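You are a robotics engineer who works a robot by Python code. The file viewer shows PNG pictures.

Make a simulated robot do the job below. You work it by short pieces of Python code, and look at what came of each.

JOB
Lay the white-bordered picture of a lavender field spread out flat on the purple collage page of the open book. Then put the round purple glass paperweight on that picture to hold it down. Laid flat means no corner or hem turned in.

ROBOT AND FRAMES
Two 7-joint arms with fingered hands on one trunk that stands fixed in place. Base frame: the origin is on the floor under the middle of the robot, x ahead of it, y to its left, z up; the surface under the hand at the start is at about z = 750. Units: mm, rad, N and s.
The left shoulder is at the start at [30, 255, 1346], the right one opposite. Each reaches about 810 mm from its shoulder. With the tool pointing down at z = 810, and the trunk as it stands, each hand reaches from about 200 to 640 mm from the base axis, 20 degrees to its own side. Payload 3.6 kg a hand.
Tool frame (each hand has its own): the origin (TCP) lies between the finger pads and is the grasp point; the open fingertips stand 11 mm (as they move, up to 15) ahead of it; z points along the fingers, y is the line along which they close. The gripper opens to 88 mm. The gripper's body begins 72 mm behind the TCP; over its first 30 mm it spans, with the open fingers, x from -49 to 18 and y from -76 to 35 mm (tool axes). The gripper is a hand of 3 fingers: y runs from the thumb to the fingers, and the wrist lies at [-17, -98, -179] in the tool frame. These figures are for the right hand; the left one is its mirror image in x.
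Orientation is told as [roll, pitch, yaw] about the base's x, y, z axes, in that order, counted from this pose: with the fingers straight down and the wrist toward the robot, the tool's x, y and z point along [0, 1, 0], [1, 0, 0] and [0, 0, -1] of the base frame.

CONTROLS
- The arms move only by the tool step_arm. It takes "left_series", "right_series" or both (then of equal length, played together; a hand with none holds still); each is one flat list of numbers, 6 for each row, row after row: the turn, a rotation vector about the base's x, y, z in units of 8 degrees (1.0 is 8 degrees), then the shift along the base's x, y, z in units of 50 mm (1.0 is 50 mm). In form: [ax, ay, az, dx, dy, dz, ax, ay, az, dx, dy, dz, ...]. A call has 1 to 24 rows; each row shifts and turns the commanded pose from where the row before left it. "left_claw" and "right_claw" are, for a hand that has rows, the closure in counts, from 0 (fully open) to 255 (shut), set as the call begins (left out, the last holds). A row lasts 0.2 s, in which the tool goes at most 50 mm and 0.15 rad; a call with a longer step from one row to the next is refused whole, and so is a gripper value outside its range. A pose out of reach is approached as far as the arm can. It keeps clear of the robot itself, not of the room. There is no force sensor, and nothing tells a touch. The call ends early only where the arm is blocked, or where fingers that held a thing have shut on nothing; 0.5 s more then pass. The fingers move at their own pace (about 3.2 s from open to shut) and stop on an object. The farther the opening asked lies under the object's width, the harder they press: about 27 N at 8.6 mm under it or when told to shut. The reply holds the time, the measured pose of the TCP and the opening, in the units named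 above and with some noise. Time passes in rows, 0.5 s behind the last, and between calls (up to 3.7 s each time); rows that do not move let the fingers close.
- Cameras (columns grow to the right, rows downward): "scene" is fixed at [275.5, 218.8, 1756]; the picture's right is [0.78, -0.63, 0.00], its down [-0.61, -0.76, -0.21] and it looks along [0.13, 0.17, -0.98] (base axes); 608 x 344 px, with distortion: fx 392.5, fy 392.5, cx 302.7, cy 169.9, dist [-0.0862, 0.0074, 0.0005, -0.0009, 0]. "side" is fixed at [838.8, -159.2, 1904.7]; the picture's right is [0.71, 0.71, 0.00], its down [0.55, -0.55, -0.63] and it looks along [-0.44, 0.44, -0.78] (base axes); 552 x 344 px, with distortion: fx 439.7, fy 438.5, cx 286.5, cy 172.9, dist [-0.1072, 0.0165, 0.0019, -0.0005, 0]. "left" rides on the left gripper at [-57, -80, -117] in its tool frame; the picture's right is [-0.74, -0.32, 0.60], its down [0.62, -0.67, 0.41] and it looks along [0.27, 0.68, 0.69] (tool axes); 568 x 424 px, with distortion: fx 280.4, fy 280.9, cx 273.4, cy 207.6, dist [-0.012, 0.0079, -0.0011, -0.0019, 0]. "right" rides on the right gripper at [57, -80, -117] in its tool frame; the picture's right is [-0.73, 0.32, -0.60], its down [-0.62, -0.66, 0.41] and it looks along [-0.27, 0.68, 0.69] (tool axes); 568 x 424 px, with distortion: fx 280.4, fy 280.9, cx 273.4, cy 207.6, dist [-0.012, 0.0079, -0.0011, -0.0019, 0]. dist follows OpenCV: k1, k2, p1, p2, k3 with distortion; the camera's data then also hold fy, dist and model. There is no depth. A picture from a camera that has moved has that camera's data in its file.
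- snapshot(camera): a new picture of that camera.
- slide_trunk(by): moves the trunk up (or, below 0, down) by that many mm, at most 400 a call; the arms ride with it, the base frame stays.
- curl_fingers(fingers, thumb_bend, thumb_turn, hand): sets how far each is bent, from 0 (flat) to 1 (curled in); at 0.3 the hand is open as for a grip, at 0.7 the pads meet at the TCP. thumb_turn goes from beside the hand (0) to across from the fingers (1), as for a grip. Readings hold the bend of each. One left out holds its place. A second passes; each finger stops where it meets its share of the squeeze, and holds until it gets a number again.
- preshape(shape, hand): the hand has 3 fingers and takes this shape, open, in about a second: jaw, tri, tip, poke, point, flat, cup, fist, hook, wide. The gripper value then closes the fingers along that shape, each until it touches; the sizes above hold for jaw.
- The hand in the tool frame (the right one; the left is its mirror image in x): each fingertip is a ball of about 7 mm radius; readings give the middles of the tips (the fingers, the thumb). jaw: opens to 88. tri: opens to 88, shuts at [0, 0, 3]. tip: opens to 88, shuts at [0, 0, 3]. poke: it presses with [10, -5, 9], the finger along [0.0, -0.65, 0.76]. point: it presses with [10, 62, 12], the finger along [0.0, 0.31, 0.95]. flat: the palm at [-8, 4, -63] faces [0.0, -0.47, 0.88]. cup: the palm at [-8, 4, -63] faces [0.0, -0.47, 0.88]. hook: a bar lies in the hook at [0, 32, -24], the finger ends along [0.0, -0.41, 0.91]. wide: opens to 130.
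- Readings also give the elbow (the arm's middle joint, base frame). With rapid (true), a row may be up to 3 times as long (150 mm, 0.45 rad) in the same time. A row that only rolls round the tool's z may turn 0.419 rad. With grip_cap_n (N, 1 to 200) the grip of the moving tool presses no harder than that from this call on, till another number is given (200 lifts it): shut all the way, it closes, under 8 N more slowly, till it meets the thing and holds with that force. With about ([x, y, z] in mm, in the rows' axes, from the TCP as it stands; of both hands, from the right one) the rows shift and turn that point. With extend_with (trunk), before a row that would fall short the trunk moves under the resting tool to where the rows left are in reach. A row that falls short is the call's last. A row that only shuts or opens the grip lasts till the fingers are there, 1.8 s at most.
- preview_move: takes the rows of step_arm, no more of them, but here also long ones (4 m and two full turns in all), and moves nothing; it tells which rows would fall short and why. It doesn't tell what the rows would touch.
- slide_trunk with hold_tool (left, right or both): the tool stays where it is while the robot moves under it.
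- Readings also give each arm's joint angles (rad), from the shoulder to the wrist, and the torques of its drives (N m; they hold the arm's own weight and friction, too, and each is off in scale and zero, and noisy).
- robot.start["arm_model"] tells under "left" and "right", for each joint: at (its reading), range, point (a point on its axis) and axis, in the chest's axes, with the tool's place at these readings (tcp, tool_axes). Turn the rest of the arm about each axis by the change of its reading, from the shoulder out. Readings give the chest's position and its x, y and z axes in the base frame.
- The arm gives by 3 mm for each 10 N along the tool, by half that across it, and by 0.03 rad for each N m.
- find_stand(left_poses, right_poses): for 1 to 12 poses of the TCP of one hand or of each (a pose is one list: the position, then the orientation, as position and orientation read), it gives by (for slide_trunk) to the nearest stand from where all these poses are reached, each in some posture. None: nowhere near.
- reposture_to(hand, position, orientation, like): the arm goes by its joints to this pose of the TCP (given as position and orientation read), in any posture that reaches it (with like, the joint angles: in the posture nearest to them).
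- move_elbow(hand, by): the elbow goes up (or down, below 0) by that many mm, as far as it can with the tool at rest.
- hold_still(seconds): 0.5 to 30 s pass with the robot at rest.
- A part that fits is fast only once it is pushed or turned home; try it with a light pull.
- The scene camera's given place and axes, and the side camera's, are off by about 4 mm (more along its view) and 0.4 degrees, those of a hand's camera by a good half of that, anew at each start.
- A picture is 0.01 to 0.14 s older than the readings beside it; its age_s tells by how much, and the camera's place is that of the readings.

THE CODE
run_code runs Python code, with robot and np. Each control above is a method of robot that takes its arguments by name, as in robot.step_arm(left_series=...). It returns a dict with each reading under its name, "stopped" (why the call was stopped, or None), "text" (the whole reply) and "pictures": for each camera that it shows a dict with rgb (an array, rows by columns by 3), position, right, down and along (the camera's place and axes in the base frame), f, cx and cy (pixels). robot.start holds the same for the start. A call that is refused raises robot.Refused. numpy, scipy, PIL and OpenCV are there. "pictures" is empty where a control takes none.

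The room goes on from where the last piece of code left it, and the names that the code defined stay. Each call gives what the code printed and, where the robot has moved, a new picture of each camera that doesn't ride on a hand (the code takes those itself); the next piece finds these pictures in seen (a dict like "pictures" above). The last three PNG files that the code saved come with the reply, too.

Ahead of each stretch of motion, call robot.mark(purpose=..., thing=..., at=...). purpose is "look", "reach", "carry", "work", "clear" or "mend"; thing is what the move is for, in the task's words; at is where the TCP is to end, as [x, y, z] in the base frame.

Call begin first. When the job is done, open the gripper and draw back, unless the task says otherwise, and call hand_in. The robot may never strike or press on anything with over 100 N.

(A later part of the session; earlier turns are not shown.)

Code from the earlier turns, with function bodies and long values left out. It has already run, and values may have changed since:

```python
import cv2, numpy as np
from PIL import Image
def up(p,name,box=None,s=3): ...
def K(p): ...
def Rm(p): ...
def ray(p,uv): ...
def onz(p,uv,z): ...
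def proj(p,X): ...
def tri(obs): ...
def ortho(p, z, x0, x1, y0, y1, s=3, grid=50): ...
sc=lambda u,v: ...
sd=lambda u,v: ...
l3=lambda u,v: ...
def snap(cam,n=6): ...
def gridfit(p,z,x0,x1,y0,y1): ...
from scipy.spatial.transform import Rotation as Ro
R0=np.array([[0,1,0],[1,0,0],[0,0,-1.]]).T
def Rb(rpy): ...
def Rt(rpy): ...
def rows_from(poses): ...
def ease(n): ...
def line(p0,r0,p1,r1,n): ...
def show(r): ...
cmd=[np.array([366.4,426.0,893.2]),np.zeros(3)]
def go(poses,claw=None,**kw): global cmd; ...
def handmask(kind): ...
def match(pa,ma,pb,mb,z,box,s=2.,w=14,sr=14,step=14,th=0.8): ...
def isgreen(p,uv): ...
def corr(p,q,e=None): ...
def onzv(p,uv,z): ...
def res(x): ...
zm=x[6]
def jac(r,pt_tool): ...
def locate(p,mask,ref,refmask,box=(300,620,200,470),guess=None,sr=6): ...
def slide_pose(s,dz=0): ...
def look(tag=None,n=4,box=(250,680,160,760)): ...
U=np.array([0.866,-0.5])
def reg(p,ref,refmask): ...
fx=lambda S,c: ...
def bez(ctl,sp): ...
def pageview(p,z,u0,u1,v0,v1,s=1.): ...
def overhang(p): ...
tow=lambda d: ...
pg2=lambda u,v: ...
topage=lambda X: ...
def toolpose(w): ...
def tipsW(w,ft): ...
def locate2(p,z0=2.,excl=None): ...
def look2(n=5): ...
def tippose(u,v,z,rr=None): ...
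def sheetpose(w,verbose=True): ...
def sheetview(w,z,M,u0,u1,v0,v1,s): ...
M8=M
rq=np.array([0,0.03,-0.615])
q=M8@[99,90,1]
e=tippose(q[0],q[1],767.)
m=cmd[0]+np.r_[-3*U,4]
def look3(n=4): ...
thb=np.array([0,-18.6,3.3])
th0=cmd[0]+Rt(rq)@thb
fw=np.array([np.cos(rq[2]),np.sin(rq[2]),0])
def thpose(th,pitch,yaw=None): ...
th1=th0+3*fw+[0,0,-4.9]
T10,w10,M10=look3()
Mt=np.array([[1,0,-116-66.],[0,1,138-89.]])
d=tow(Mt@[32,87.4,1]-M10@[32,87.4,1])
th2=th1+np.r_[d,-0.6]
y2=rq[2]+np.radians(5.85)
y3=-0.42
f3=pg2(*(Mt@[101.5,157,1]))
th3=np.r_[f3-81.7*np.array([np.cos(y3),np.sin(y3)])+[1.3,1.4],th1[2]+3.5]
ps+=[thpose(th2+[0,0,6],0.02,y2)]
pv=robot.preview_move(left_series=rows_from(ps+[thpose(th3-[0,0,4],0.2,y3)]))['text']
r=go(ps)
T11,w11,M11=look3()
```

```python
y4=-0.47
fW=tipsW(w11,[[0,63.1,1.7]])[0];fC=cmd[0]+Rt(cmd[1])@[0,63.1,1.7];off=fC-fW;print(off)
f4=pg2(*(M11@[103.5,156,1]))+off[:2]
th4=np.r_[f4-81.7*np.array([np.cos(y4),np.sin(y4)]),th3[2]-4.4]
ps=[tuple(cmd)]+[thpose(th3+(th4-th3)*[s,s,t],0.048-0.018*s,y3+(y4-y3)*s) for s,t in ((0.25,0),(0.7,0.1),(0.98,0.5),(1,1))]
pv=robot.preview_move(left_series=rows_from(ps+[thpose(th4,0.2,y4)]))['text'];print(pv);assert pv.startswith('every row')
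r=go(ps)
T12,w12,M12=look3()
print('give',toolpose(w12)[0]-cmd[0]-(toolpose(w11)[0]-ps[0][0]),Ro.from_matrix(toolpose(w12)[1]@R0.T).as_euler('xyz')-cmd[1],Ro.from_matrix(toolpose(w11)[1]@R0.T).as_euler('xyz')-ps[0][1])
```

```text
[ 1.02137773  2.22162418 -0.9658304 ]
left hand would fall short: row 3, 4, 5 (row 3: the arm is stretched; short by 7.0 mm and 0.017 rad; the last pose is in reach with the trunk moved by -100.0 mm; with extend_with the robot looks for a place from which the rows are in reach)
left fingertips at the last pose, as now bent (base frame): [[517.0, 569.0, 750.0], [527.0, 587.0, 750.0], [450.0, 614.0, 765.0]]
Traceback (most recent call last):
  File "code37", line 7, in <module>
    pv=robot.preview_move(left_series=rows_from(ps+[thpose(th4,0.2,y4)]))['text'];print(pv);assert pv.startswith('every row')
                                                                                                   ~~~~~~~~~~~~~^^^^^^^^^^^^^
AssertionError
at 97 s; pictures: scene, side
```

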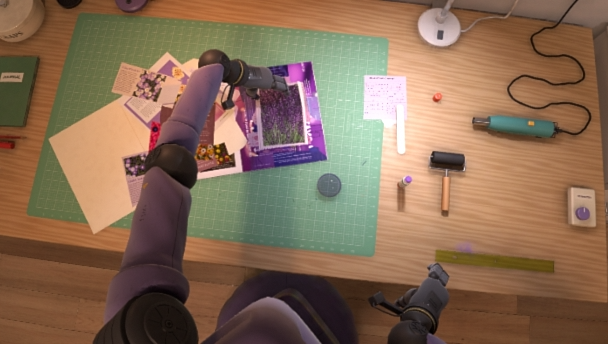

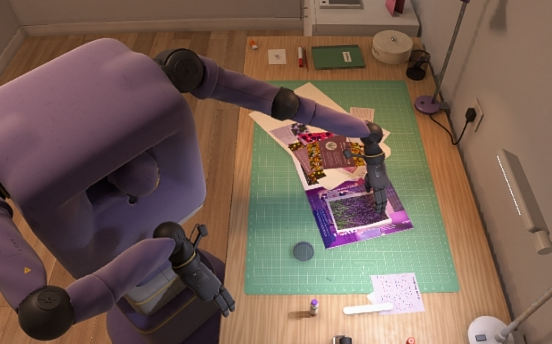

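```python
r=go([tuple(cmd),(cmd[0]+[4,-2,7],cmd[1])])
r=robot.slide_trunk(by=-50,hold_tool='left');show(r);print(r['right_position'])
thn=cmd[0]+Rt(cmd[1])@thb;th5=th4+[0,0,6]
ps=[tuple(cmd)]+[thpose(thn+(th5-thn)*s,0.048-0.018*s,y3+(y4-y3)*s) for s in (0.3,0.8,1)]
pv=robot.preview_move(left_series=rows_from(ps+[thpose(th4,0.2,y4)]))['text'];print(pv);assert pv.startswith('every row')
r=go(ps)
T12,w12,M12=look3()
```

```text
None {'time_s': 97.6, 'left_position': [450.5, 610.6, 778.0], 'left_orientation': [0.0, 0.046, -0.422], 'left_gripper_width': 67.3, 'left_shape': 'fingers', 'left_bend': [0.22, 0.62, 1.0], 'left_fingertips': [[-9.5, 63.4, 1.3], [9.7, 62.8, 2.1], [0.4, -19.1, 1.7]], 'left_joint angles': [0.562, 0.845, -0.201, 0.564, 1.515, -1.016, -1.328], 'left_joint torques': [8.48, 9.97, 3.09, 2.94, 0.5, 0.08, 0.06], 'left_elbow': [172.2, 482.3, 1072.2], 'chest position': [30.7, 1.9, 1246.1]}
cmd [452.1 610.7 777. ] [ 0.     0.048 -0.42 ] err [-1.6 -0.1  1. ]
tips [[504.3, 576.0, 773.8], [511.6, 593.8, 773.0], [433.2, 618.8, 777.2]]
None {'time_s': 99.0, 'left_position': [450.8, 609.5, 777.8], 'left_orientation': [0.0, 0.046, -0.422], 'left_gripper_width': 67.3, 'left_shape': 'fingers', 'left_bend': [0.22, 0.62, 1.0], 'left_fingertips': [[-9.5, 63.4, 1.3], [9.7, 62.8, 2.1], [0.4, -19.1, 1.7]], 'left_joint angles': [0.374, 0.995, -0.148, 0.935, 1.559, -1.03, -1.079], 'left_joint torques': [7.04, 11.58, 4.74, 2.6, 0.47, 0.03, 0.03], 'left_elbow': [133.6, 517.9, 1035.2], 'chest position': [43.3, 2.2, 1194.3]}
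[413.5, 19.7, 851.2]
every row is in reach
left fingertips at the last pose, as now bent (base frame): [[518.0, 569.0, 750.0], [527.0, 587.0, 750.0], [450.0, 614.0, 765.0]]
None {'time_s': 100.0, 'left_position': [465.5, 605.0, 773.1], 'left_orientation': [-0.004, 0.027, -0.468], 'left_gripper_width': 67.3, 'left_shape': 'fingers', 'left_bend': [0.22, 0.62, 1.0], 'left_fingertips': [[-9.5, 63.4, 1.3], [9.7, 62.8, 2.1], [0.4, -19.1, 1.7]], 'left_joint angles': [0.489, 0.942, -0.18, 0.817, 1.545, -1.07, -1.185], 'left_joint torques': [7.55, 10.6, 4.27, 3.08, 0.5, 0.15, 0.05], 'left_elbow': [159.0, 504.0, 1028.4], 'chest position': [43.2, 2.1, 1194.6]}
cmd [468.1 606.5 771.9] [ 0.    0.03 -0.47] err [-2.6 -1.5  1.2]
tips [[517.7, 567.9, 770.1], [525.8, 585.4, 769.3], [448.6, 614.0, 771.9]]
148 [-0.0008 -0.0023 -0.001  -0.7052 -1.8758  1.6555] 0.11
n 2146 centre [-101.15  142.95] deg -4.06 scale 0.9971
tips in sheet frame [[104.85, 145.15, 770.09], [101.83, 164.18, 769.25], [21.54, 144.7, 771.89]] TCP [466.15 603.21 773.08]
at 100 s; pictures: scene, side, a.png, b.png, c.png
```

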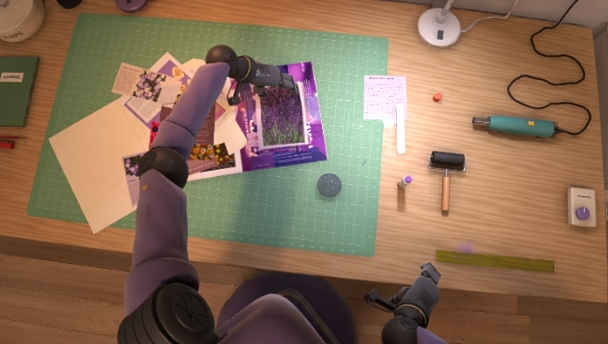

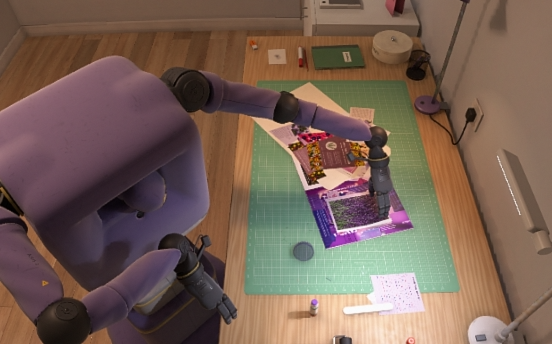

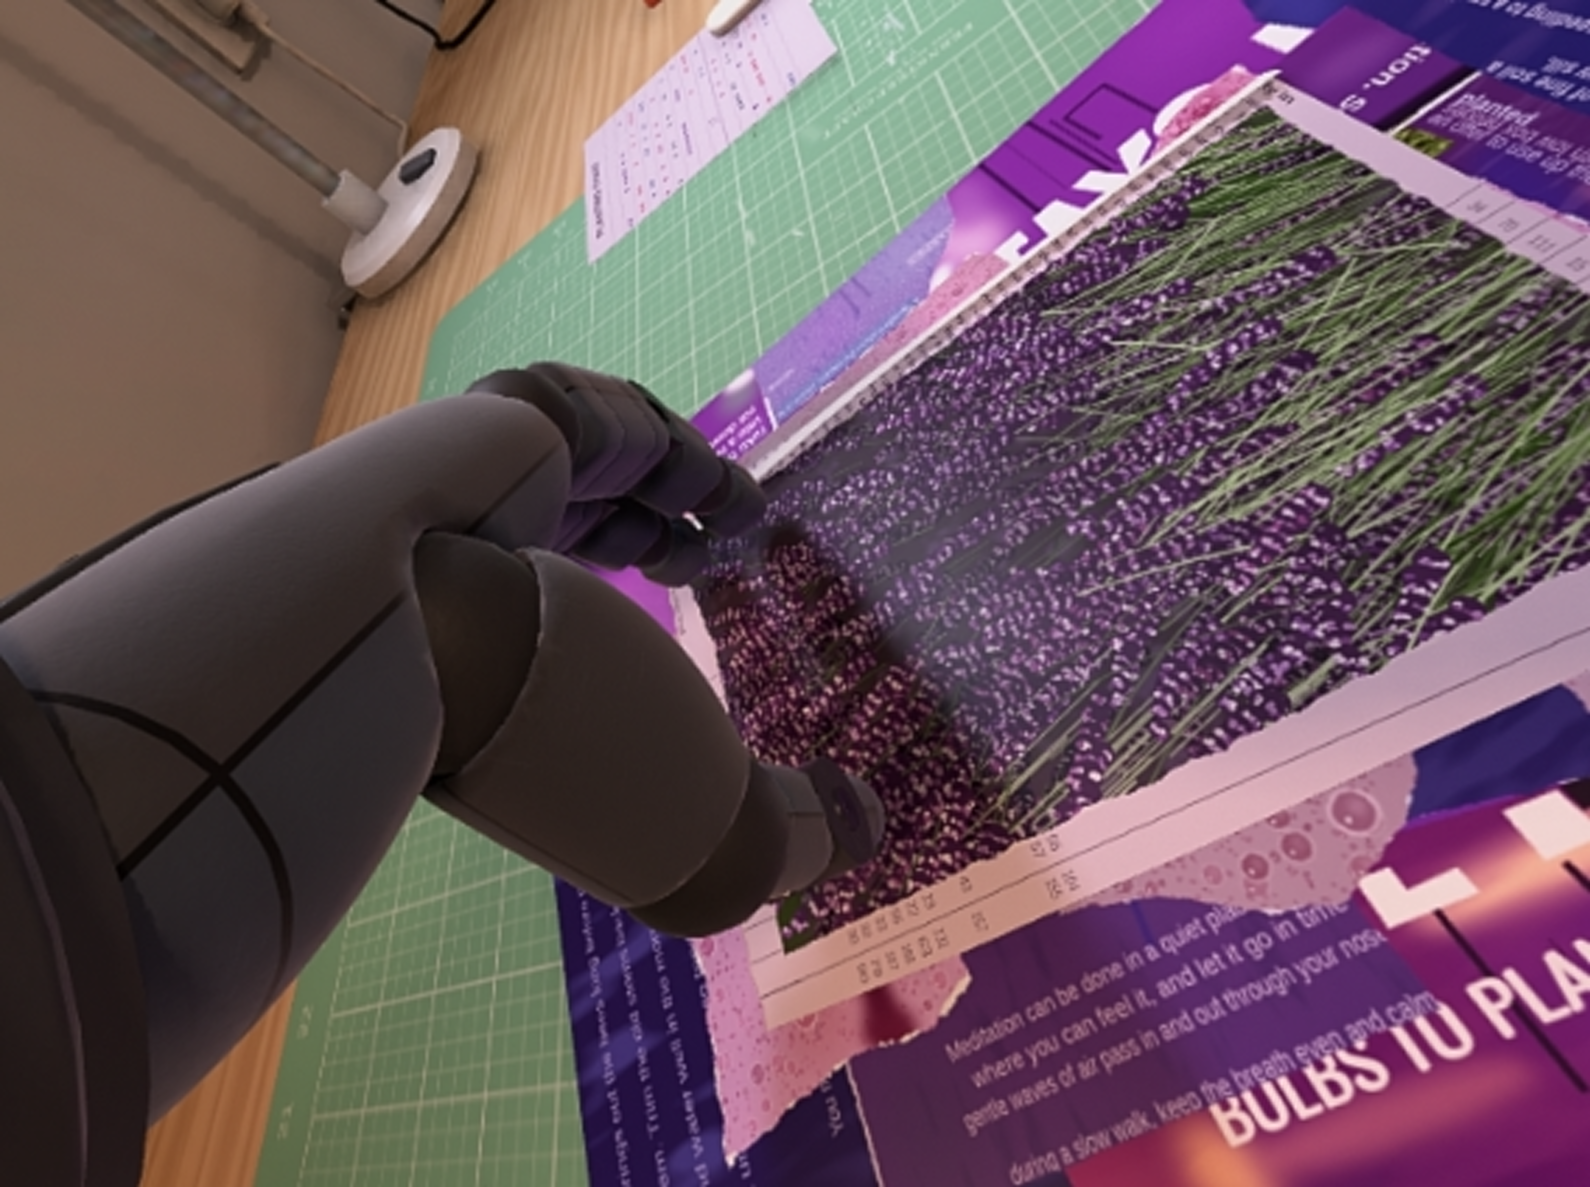

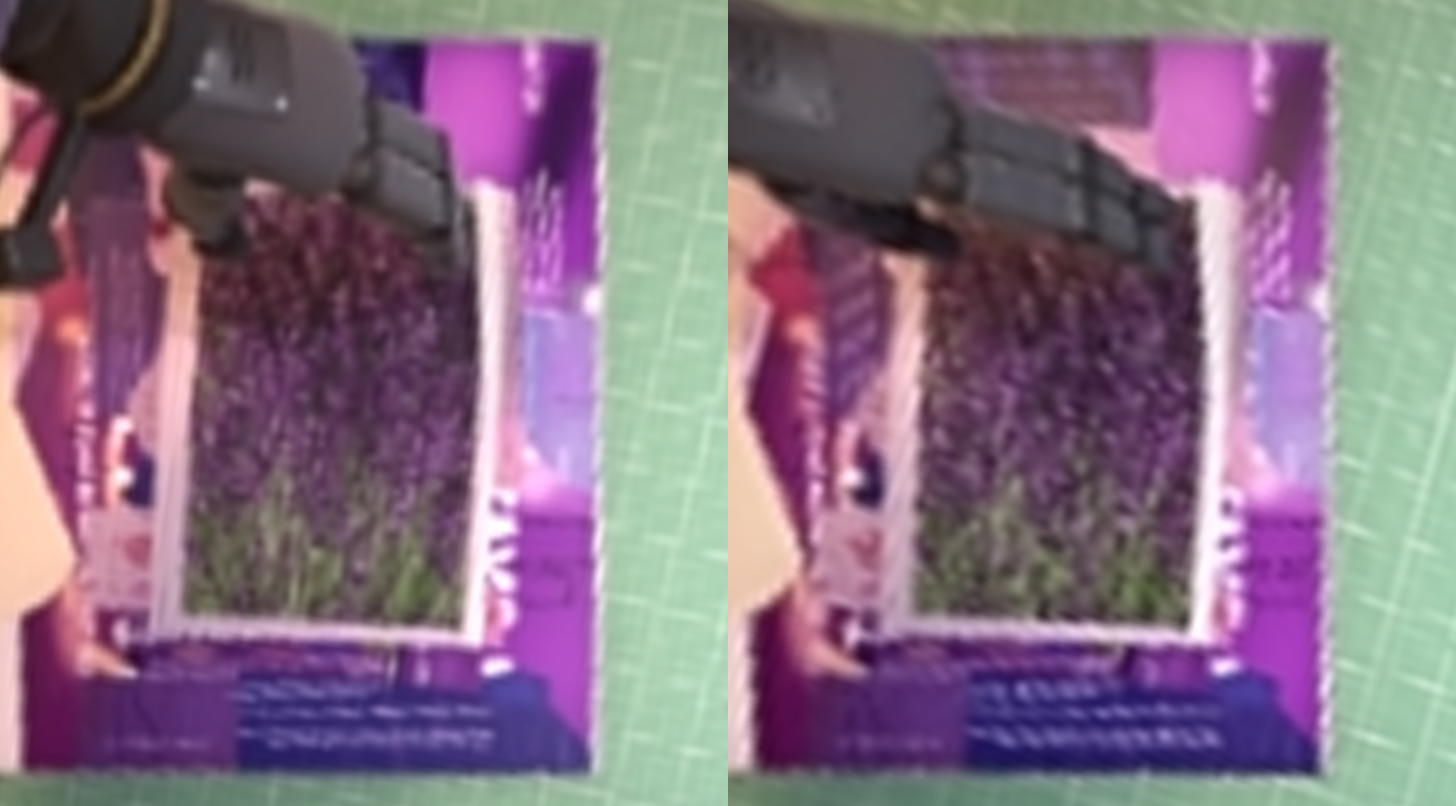

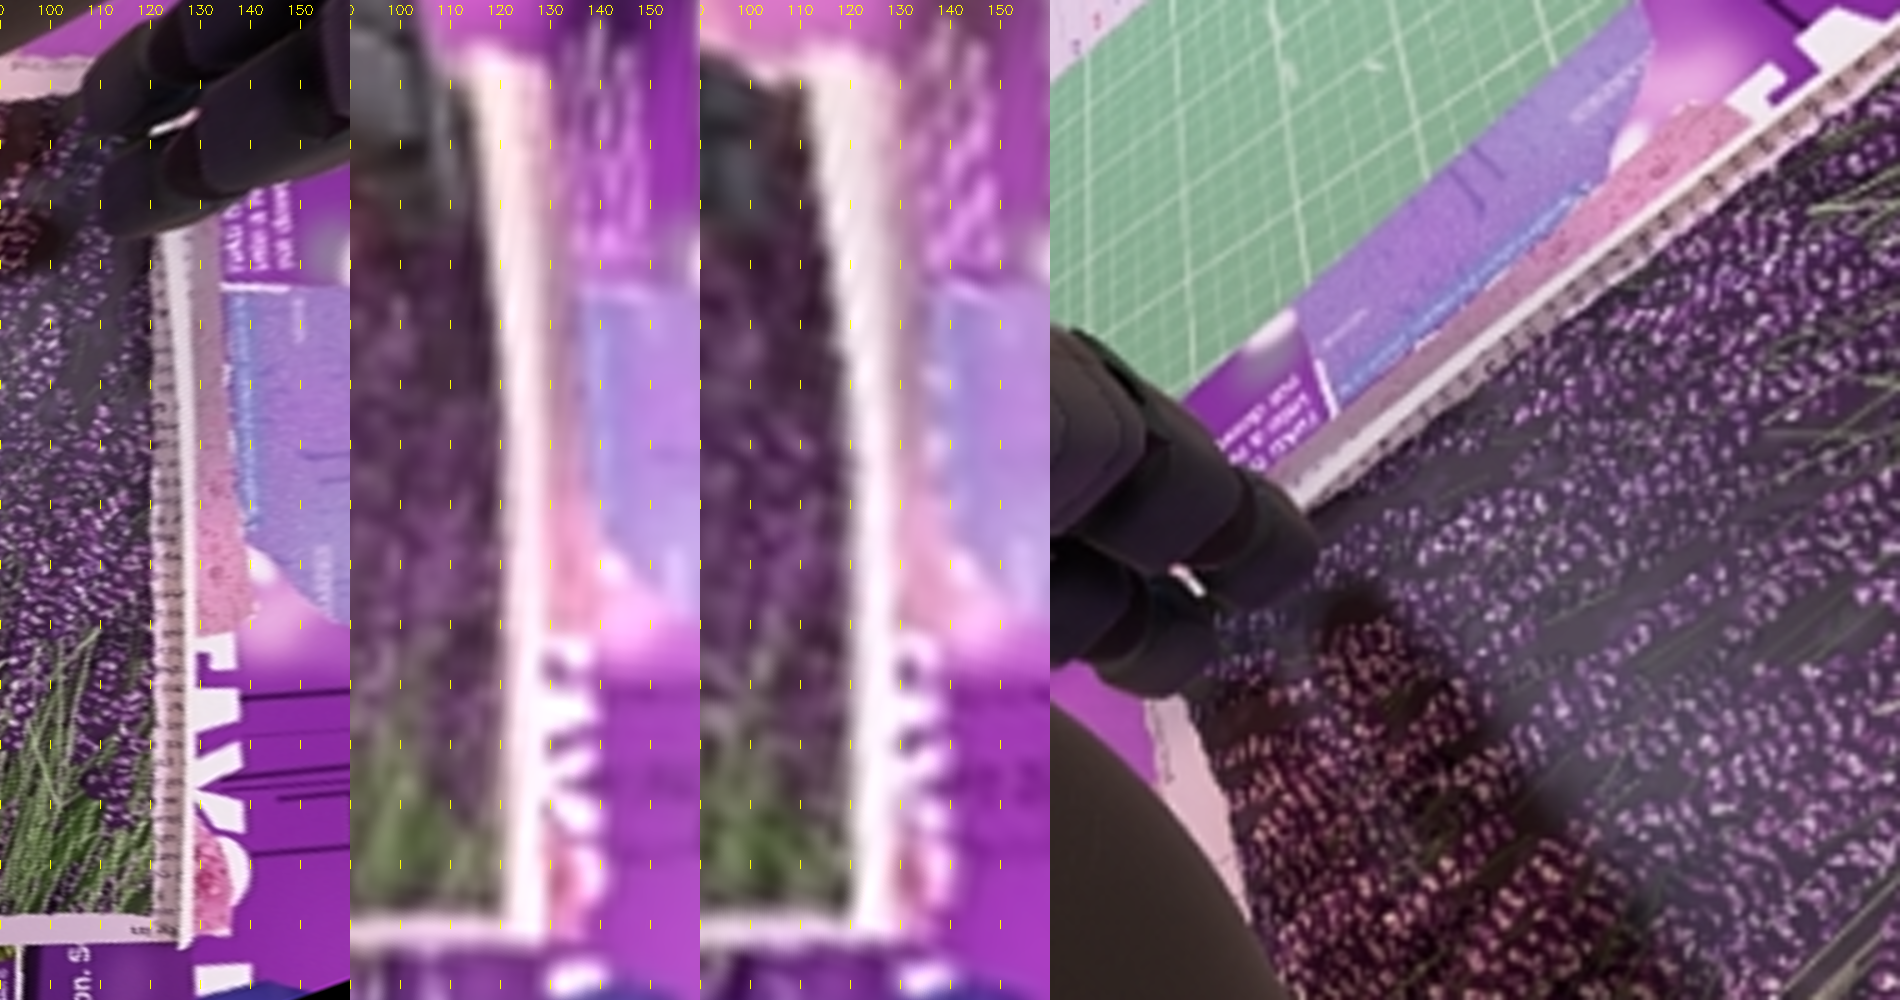

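```python
th6=th4+np.r_[tow([2,1.3]),-0.3]
r=go([tuple(cmd),thpose(th6+[0,0,2],0.027,y4),thpose(th6,0.027,y4)])
r=robot.curl_fingers(fingers=0.13,hand='left');show(r)
T13,w13,M13=look3()
print(Ro.from_matrix(toolpose(w13)[1]@R0.T).as_euler('xyz'),Ro.from_matrix(toolpose(w12)[1]@R0.T).as_euler('xyz'))
```

```text
None {'time_s': 100.8, 'left_position': [470.4, 605.6, 766.0], 'left_orientation': [-0.004, 0.027, -0.468], 'left_gripper_width': 67.1, 'left_shape': 'fingers', 'left_bend': [0.22, 0.62, 1.0], 'left_fingertips': [[-9.5, 63.4, 1.3], [9.7, 62.8, 2.1], [0.4, -19.1, 1.7]], 'left_joint angles': [0.527, 0.922, -0.192, 0.763, 1.536, -1.07, -1.218], 'left_joint torques': [7.52, 10.61, 3.84, 2.9, 0.48, 0.06, 0.07], 'left_elbow': [165.0, 500.6, 1031.9], 'chest position': [43.3, 2.0, 1194.6]}
cmd [470.5 606.6 765.7] [ 0.     0.027 -0.47 ] err [-0.1 -1.   0.3]
tips [[522.6, 568.5, 763.0], [530.7, 586.0, 762.2], [453.5, 614.6, 764.8]]
None {'time_s': 102.1, 'left_position': [469.9, 605.7, 766.1], 'left_orientation': [-0.002, 0.027, -0.467], 'left_gripper_width': 85.1, 'left_shape': 'fingers', 'left_bend': [0.13, 0.43, 1.0], 'left_fingertips': [[-9.7, 73.9, -5.2], [9.8, 74.0, -5.5], [2.5, -24.7, 2.0]], 'left_joint angles': [0.524, 0.923, -0.19, 0.766, 1.536, -1.068, -1.215], 'left_joint torques': [7.42, 9.73, 3.97, 2.91, 0.47, 0.04, 0.0], 'left_elbow': [167.0, 502.3, 1028.2], 'chest position': [43.3, 2.0, 1194.5]}
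132 [-0.0004 -0.0029 -0.0011 -1.0559 -2.8873 -0.2147] 0.11
n 842 centre [-102.6   140.93] deg -0.27 scale 0.9979
tips in sheet frame [[123.16, 146.71, 770.32], [122.12, 166.22, 770.58], [23.66, 153.07, 765.71]] TCP [469.29 603.45 767.06]
[-0.00199704  0.02644469 -0.46950329] [-0.00272442  0.02701556 -0.46975196]
at 102 s; pictures: scene, side, a.png, b.png, c.png
```

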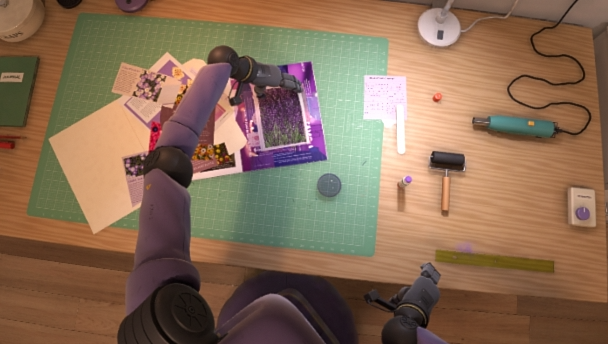

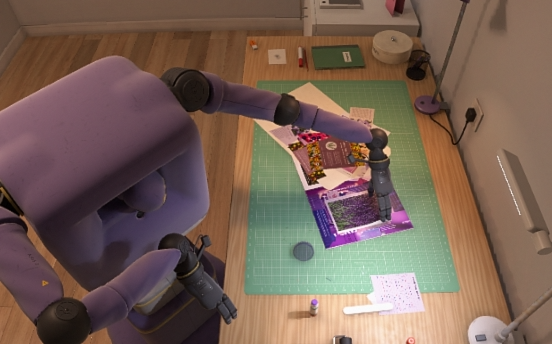

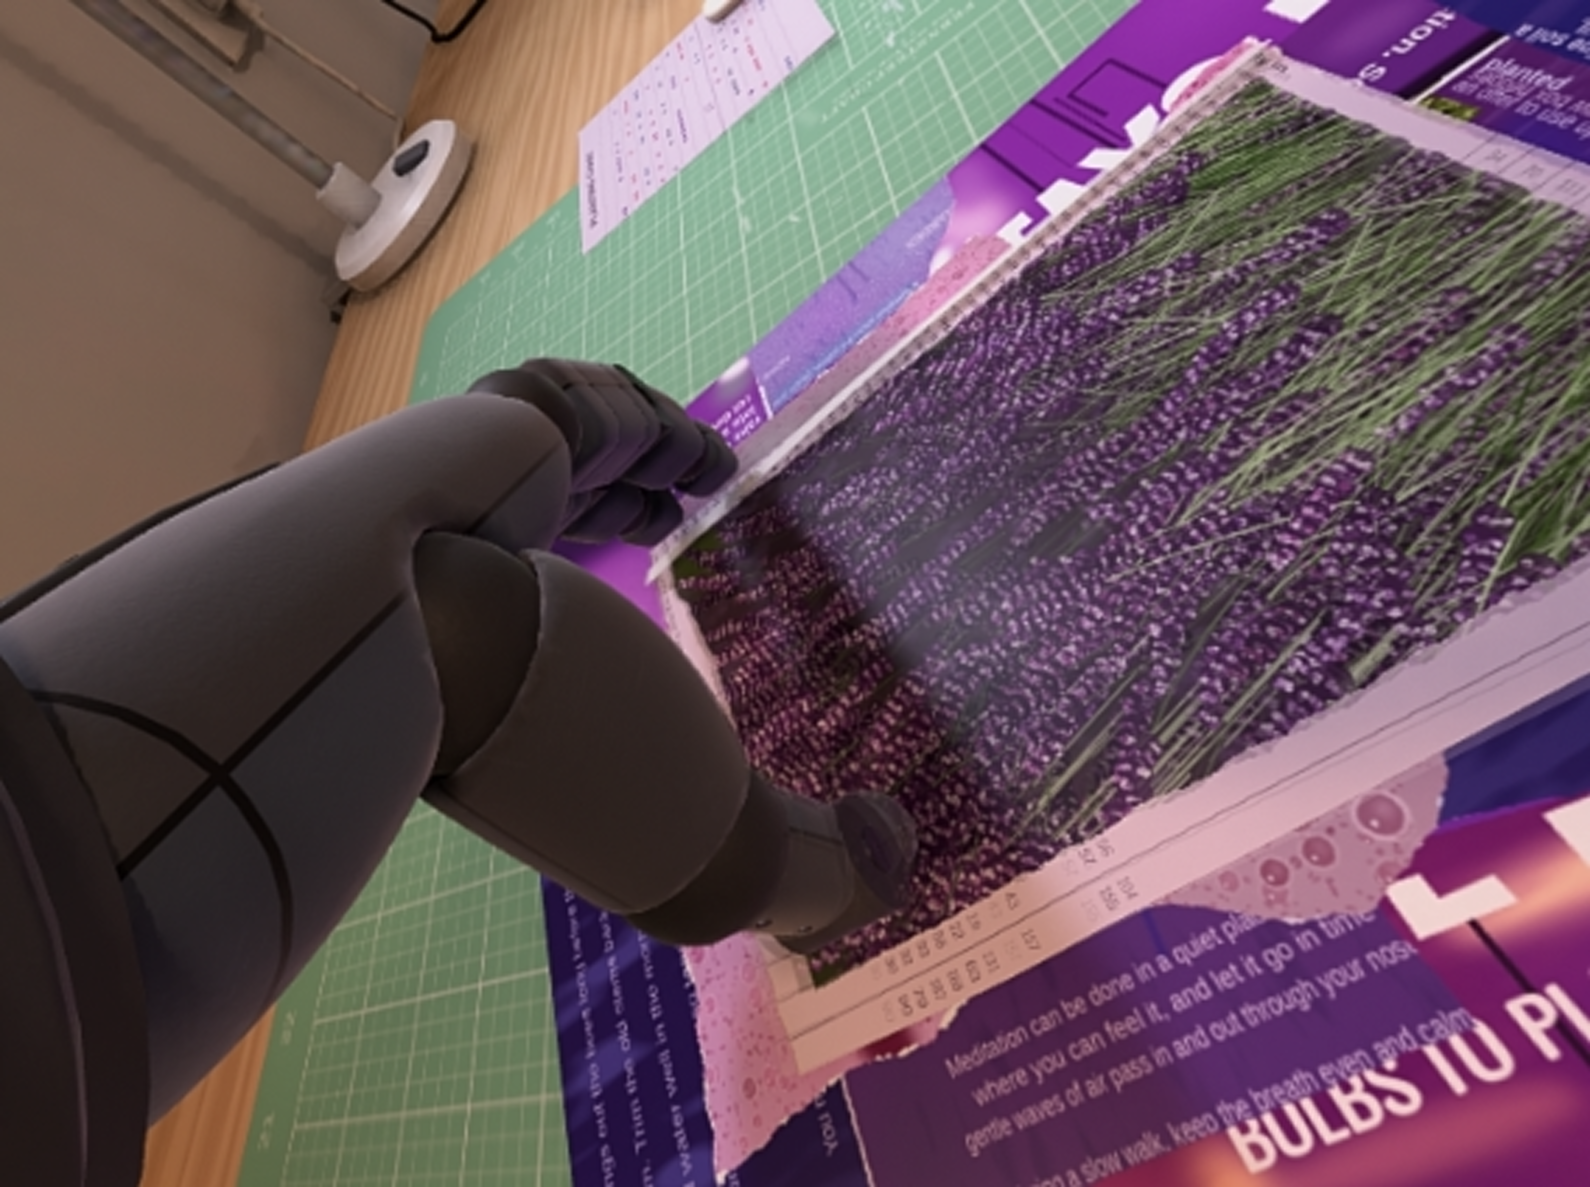

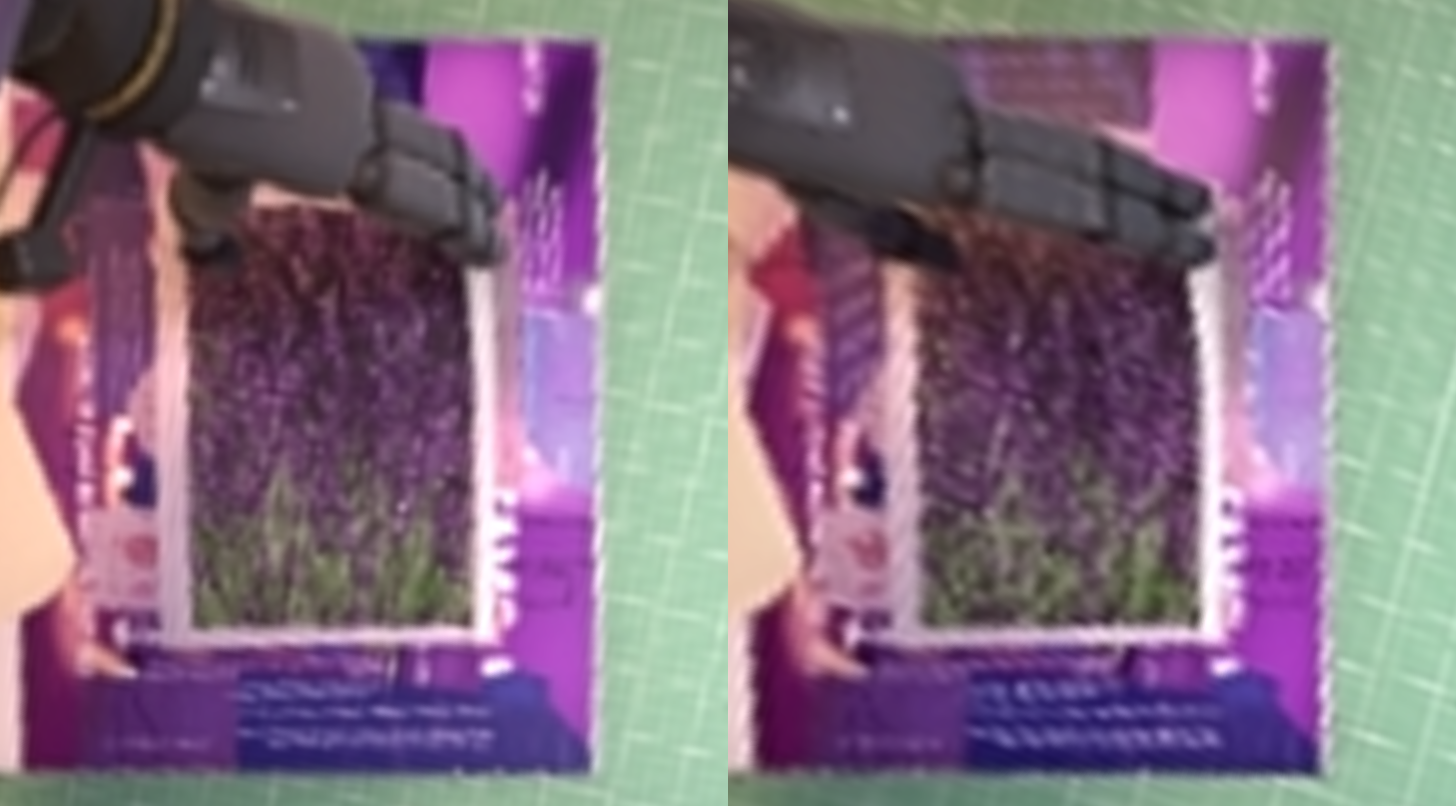

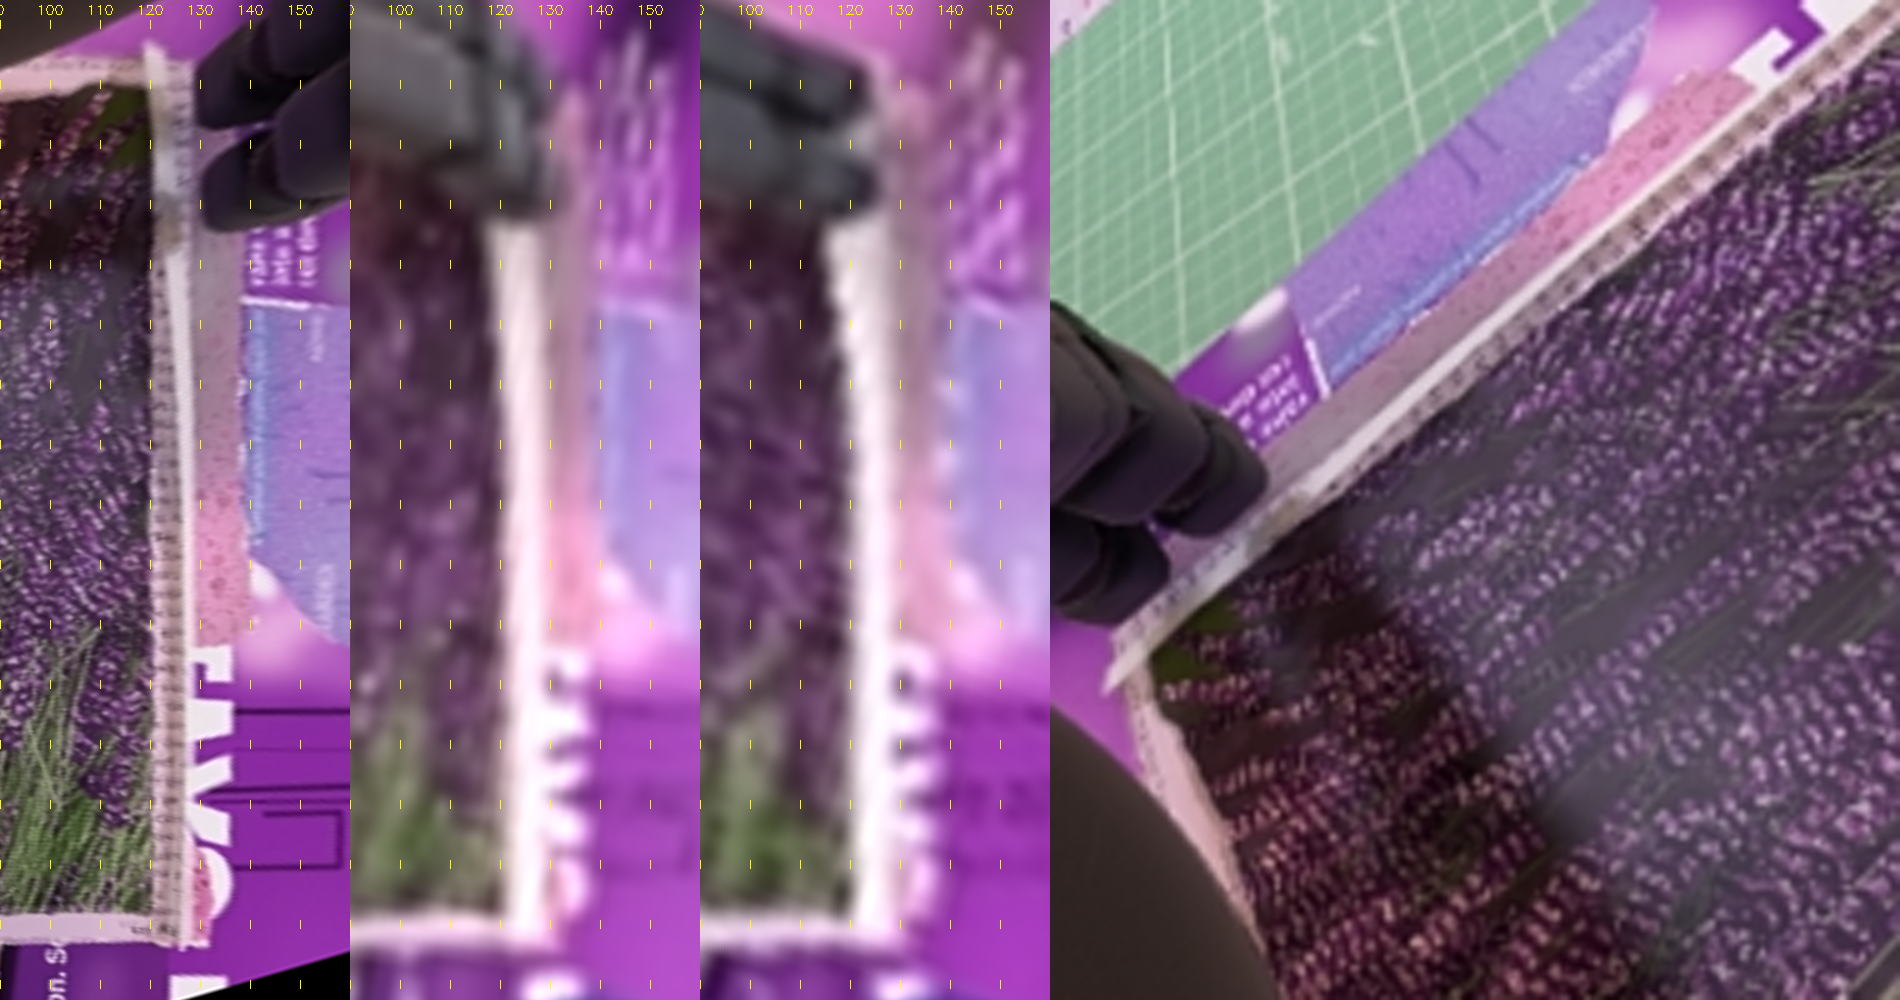

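```python
fw4=np.array([np.cos(y4),np.sin(y4),0])
robot.mark(purpose='mend',thing='folded hem of the picture',at=[476,604,766])
r=go([tuple(cmd),thpose(th6+[0,0,7],0.015,y4),thpose(th6+[0,0,9]+5*fw4,0.0,y4+0.03)])
r=robot.curl_fingers(fingers=0.33,thumb_bend=0.6,thumb_turn=1.0,hand='left');show(r)
_=snap('left',3)
T14,w14,M14=look3()
print(Ro.from_matrix(toolpose(w14)[1]@R0.T).as_euler('xyz'))
```

```text
None {'time_s': 103.2, 'left_position': [474.8, 603.8, 776.9], 'left_orientation': [-0.002, 0.005, -0.44], 'left_gripper_width': 85.4, 'left_shape': 'fingers', 'left_bend': [0.13, 0.45, 1.0], 'left_fingertips': [[-9.7, 73.9, -5.2], [9.8, 74.0, -5.5], [-5.4, -25.6, 1.4]], 'left_joint angles': [0.492, 0.935, -0.169, 0.822, 1.543, -1.049, -1.161], 'left_joint torques': [7.52, 10.86, 4.32, 3.08, 0.46, 0.14, 0.05], 'left_elbow': [158.5, 504.8, 1030.8], 'chest position': [43.4, 2.0, 1194.5]}
cmd [475.1 604.9 775.2] [ 0.    0.   -0.44] err [-0.3 -1.1  1.7]
tips [[537.6, 563.5, 781.7], [546.0, 581.1, 782.0], [449.3, 609.8, 775.6]]
None {'time_s': 104.5, 'left_position': [474.7, 604.0, 777.1], 'left_orientation': [0.0, 0.005, -0.44], 'left_gripper_width': 55.9, 'left_shape': 'fingers', 'left_bend': [0.3, 0.56, 1.0], 'left_fingertips': [[-10.6, 51.5, 3.2], [10.4, 50.4, 3.7], [0.0, -19.5, 2.1]], 'left_joint angles': [0.492, 0.935, -0.169, 0.822, 1.543, -1.049, -1.162], 'left_joint torques': [8.12, 10.21, 4.05, 2.79, 0.43, 0.06, 0.05], 'left_elbow': [158.5, 504.8, 1030.8], 'chest position': [43.3, 2.1, 1194.6]}
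147 [-0.0013 -0.0034 -0.001  -0.8008 -1.7595  0.1914] 0.1
n 2105 centre [-102.36  140.4 ] deg -0.13 scale 0.9974
tips in sheet frame [[105.78, 147.67, 773.09], [102.9, 168.55, 772.58], [33.95, 152.22, 774.44]] TCP [474.2  602.03 776.47]
[-0.0006516   0.0034014  -0.44103021]
at 104 s; pictures: scene, side, a.png, b.png, c.png
```

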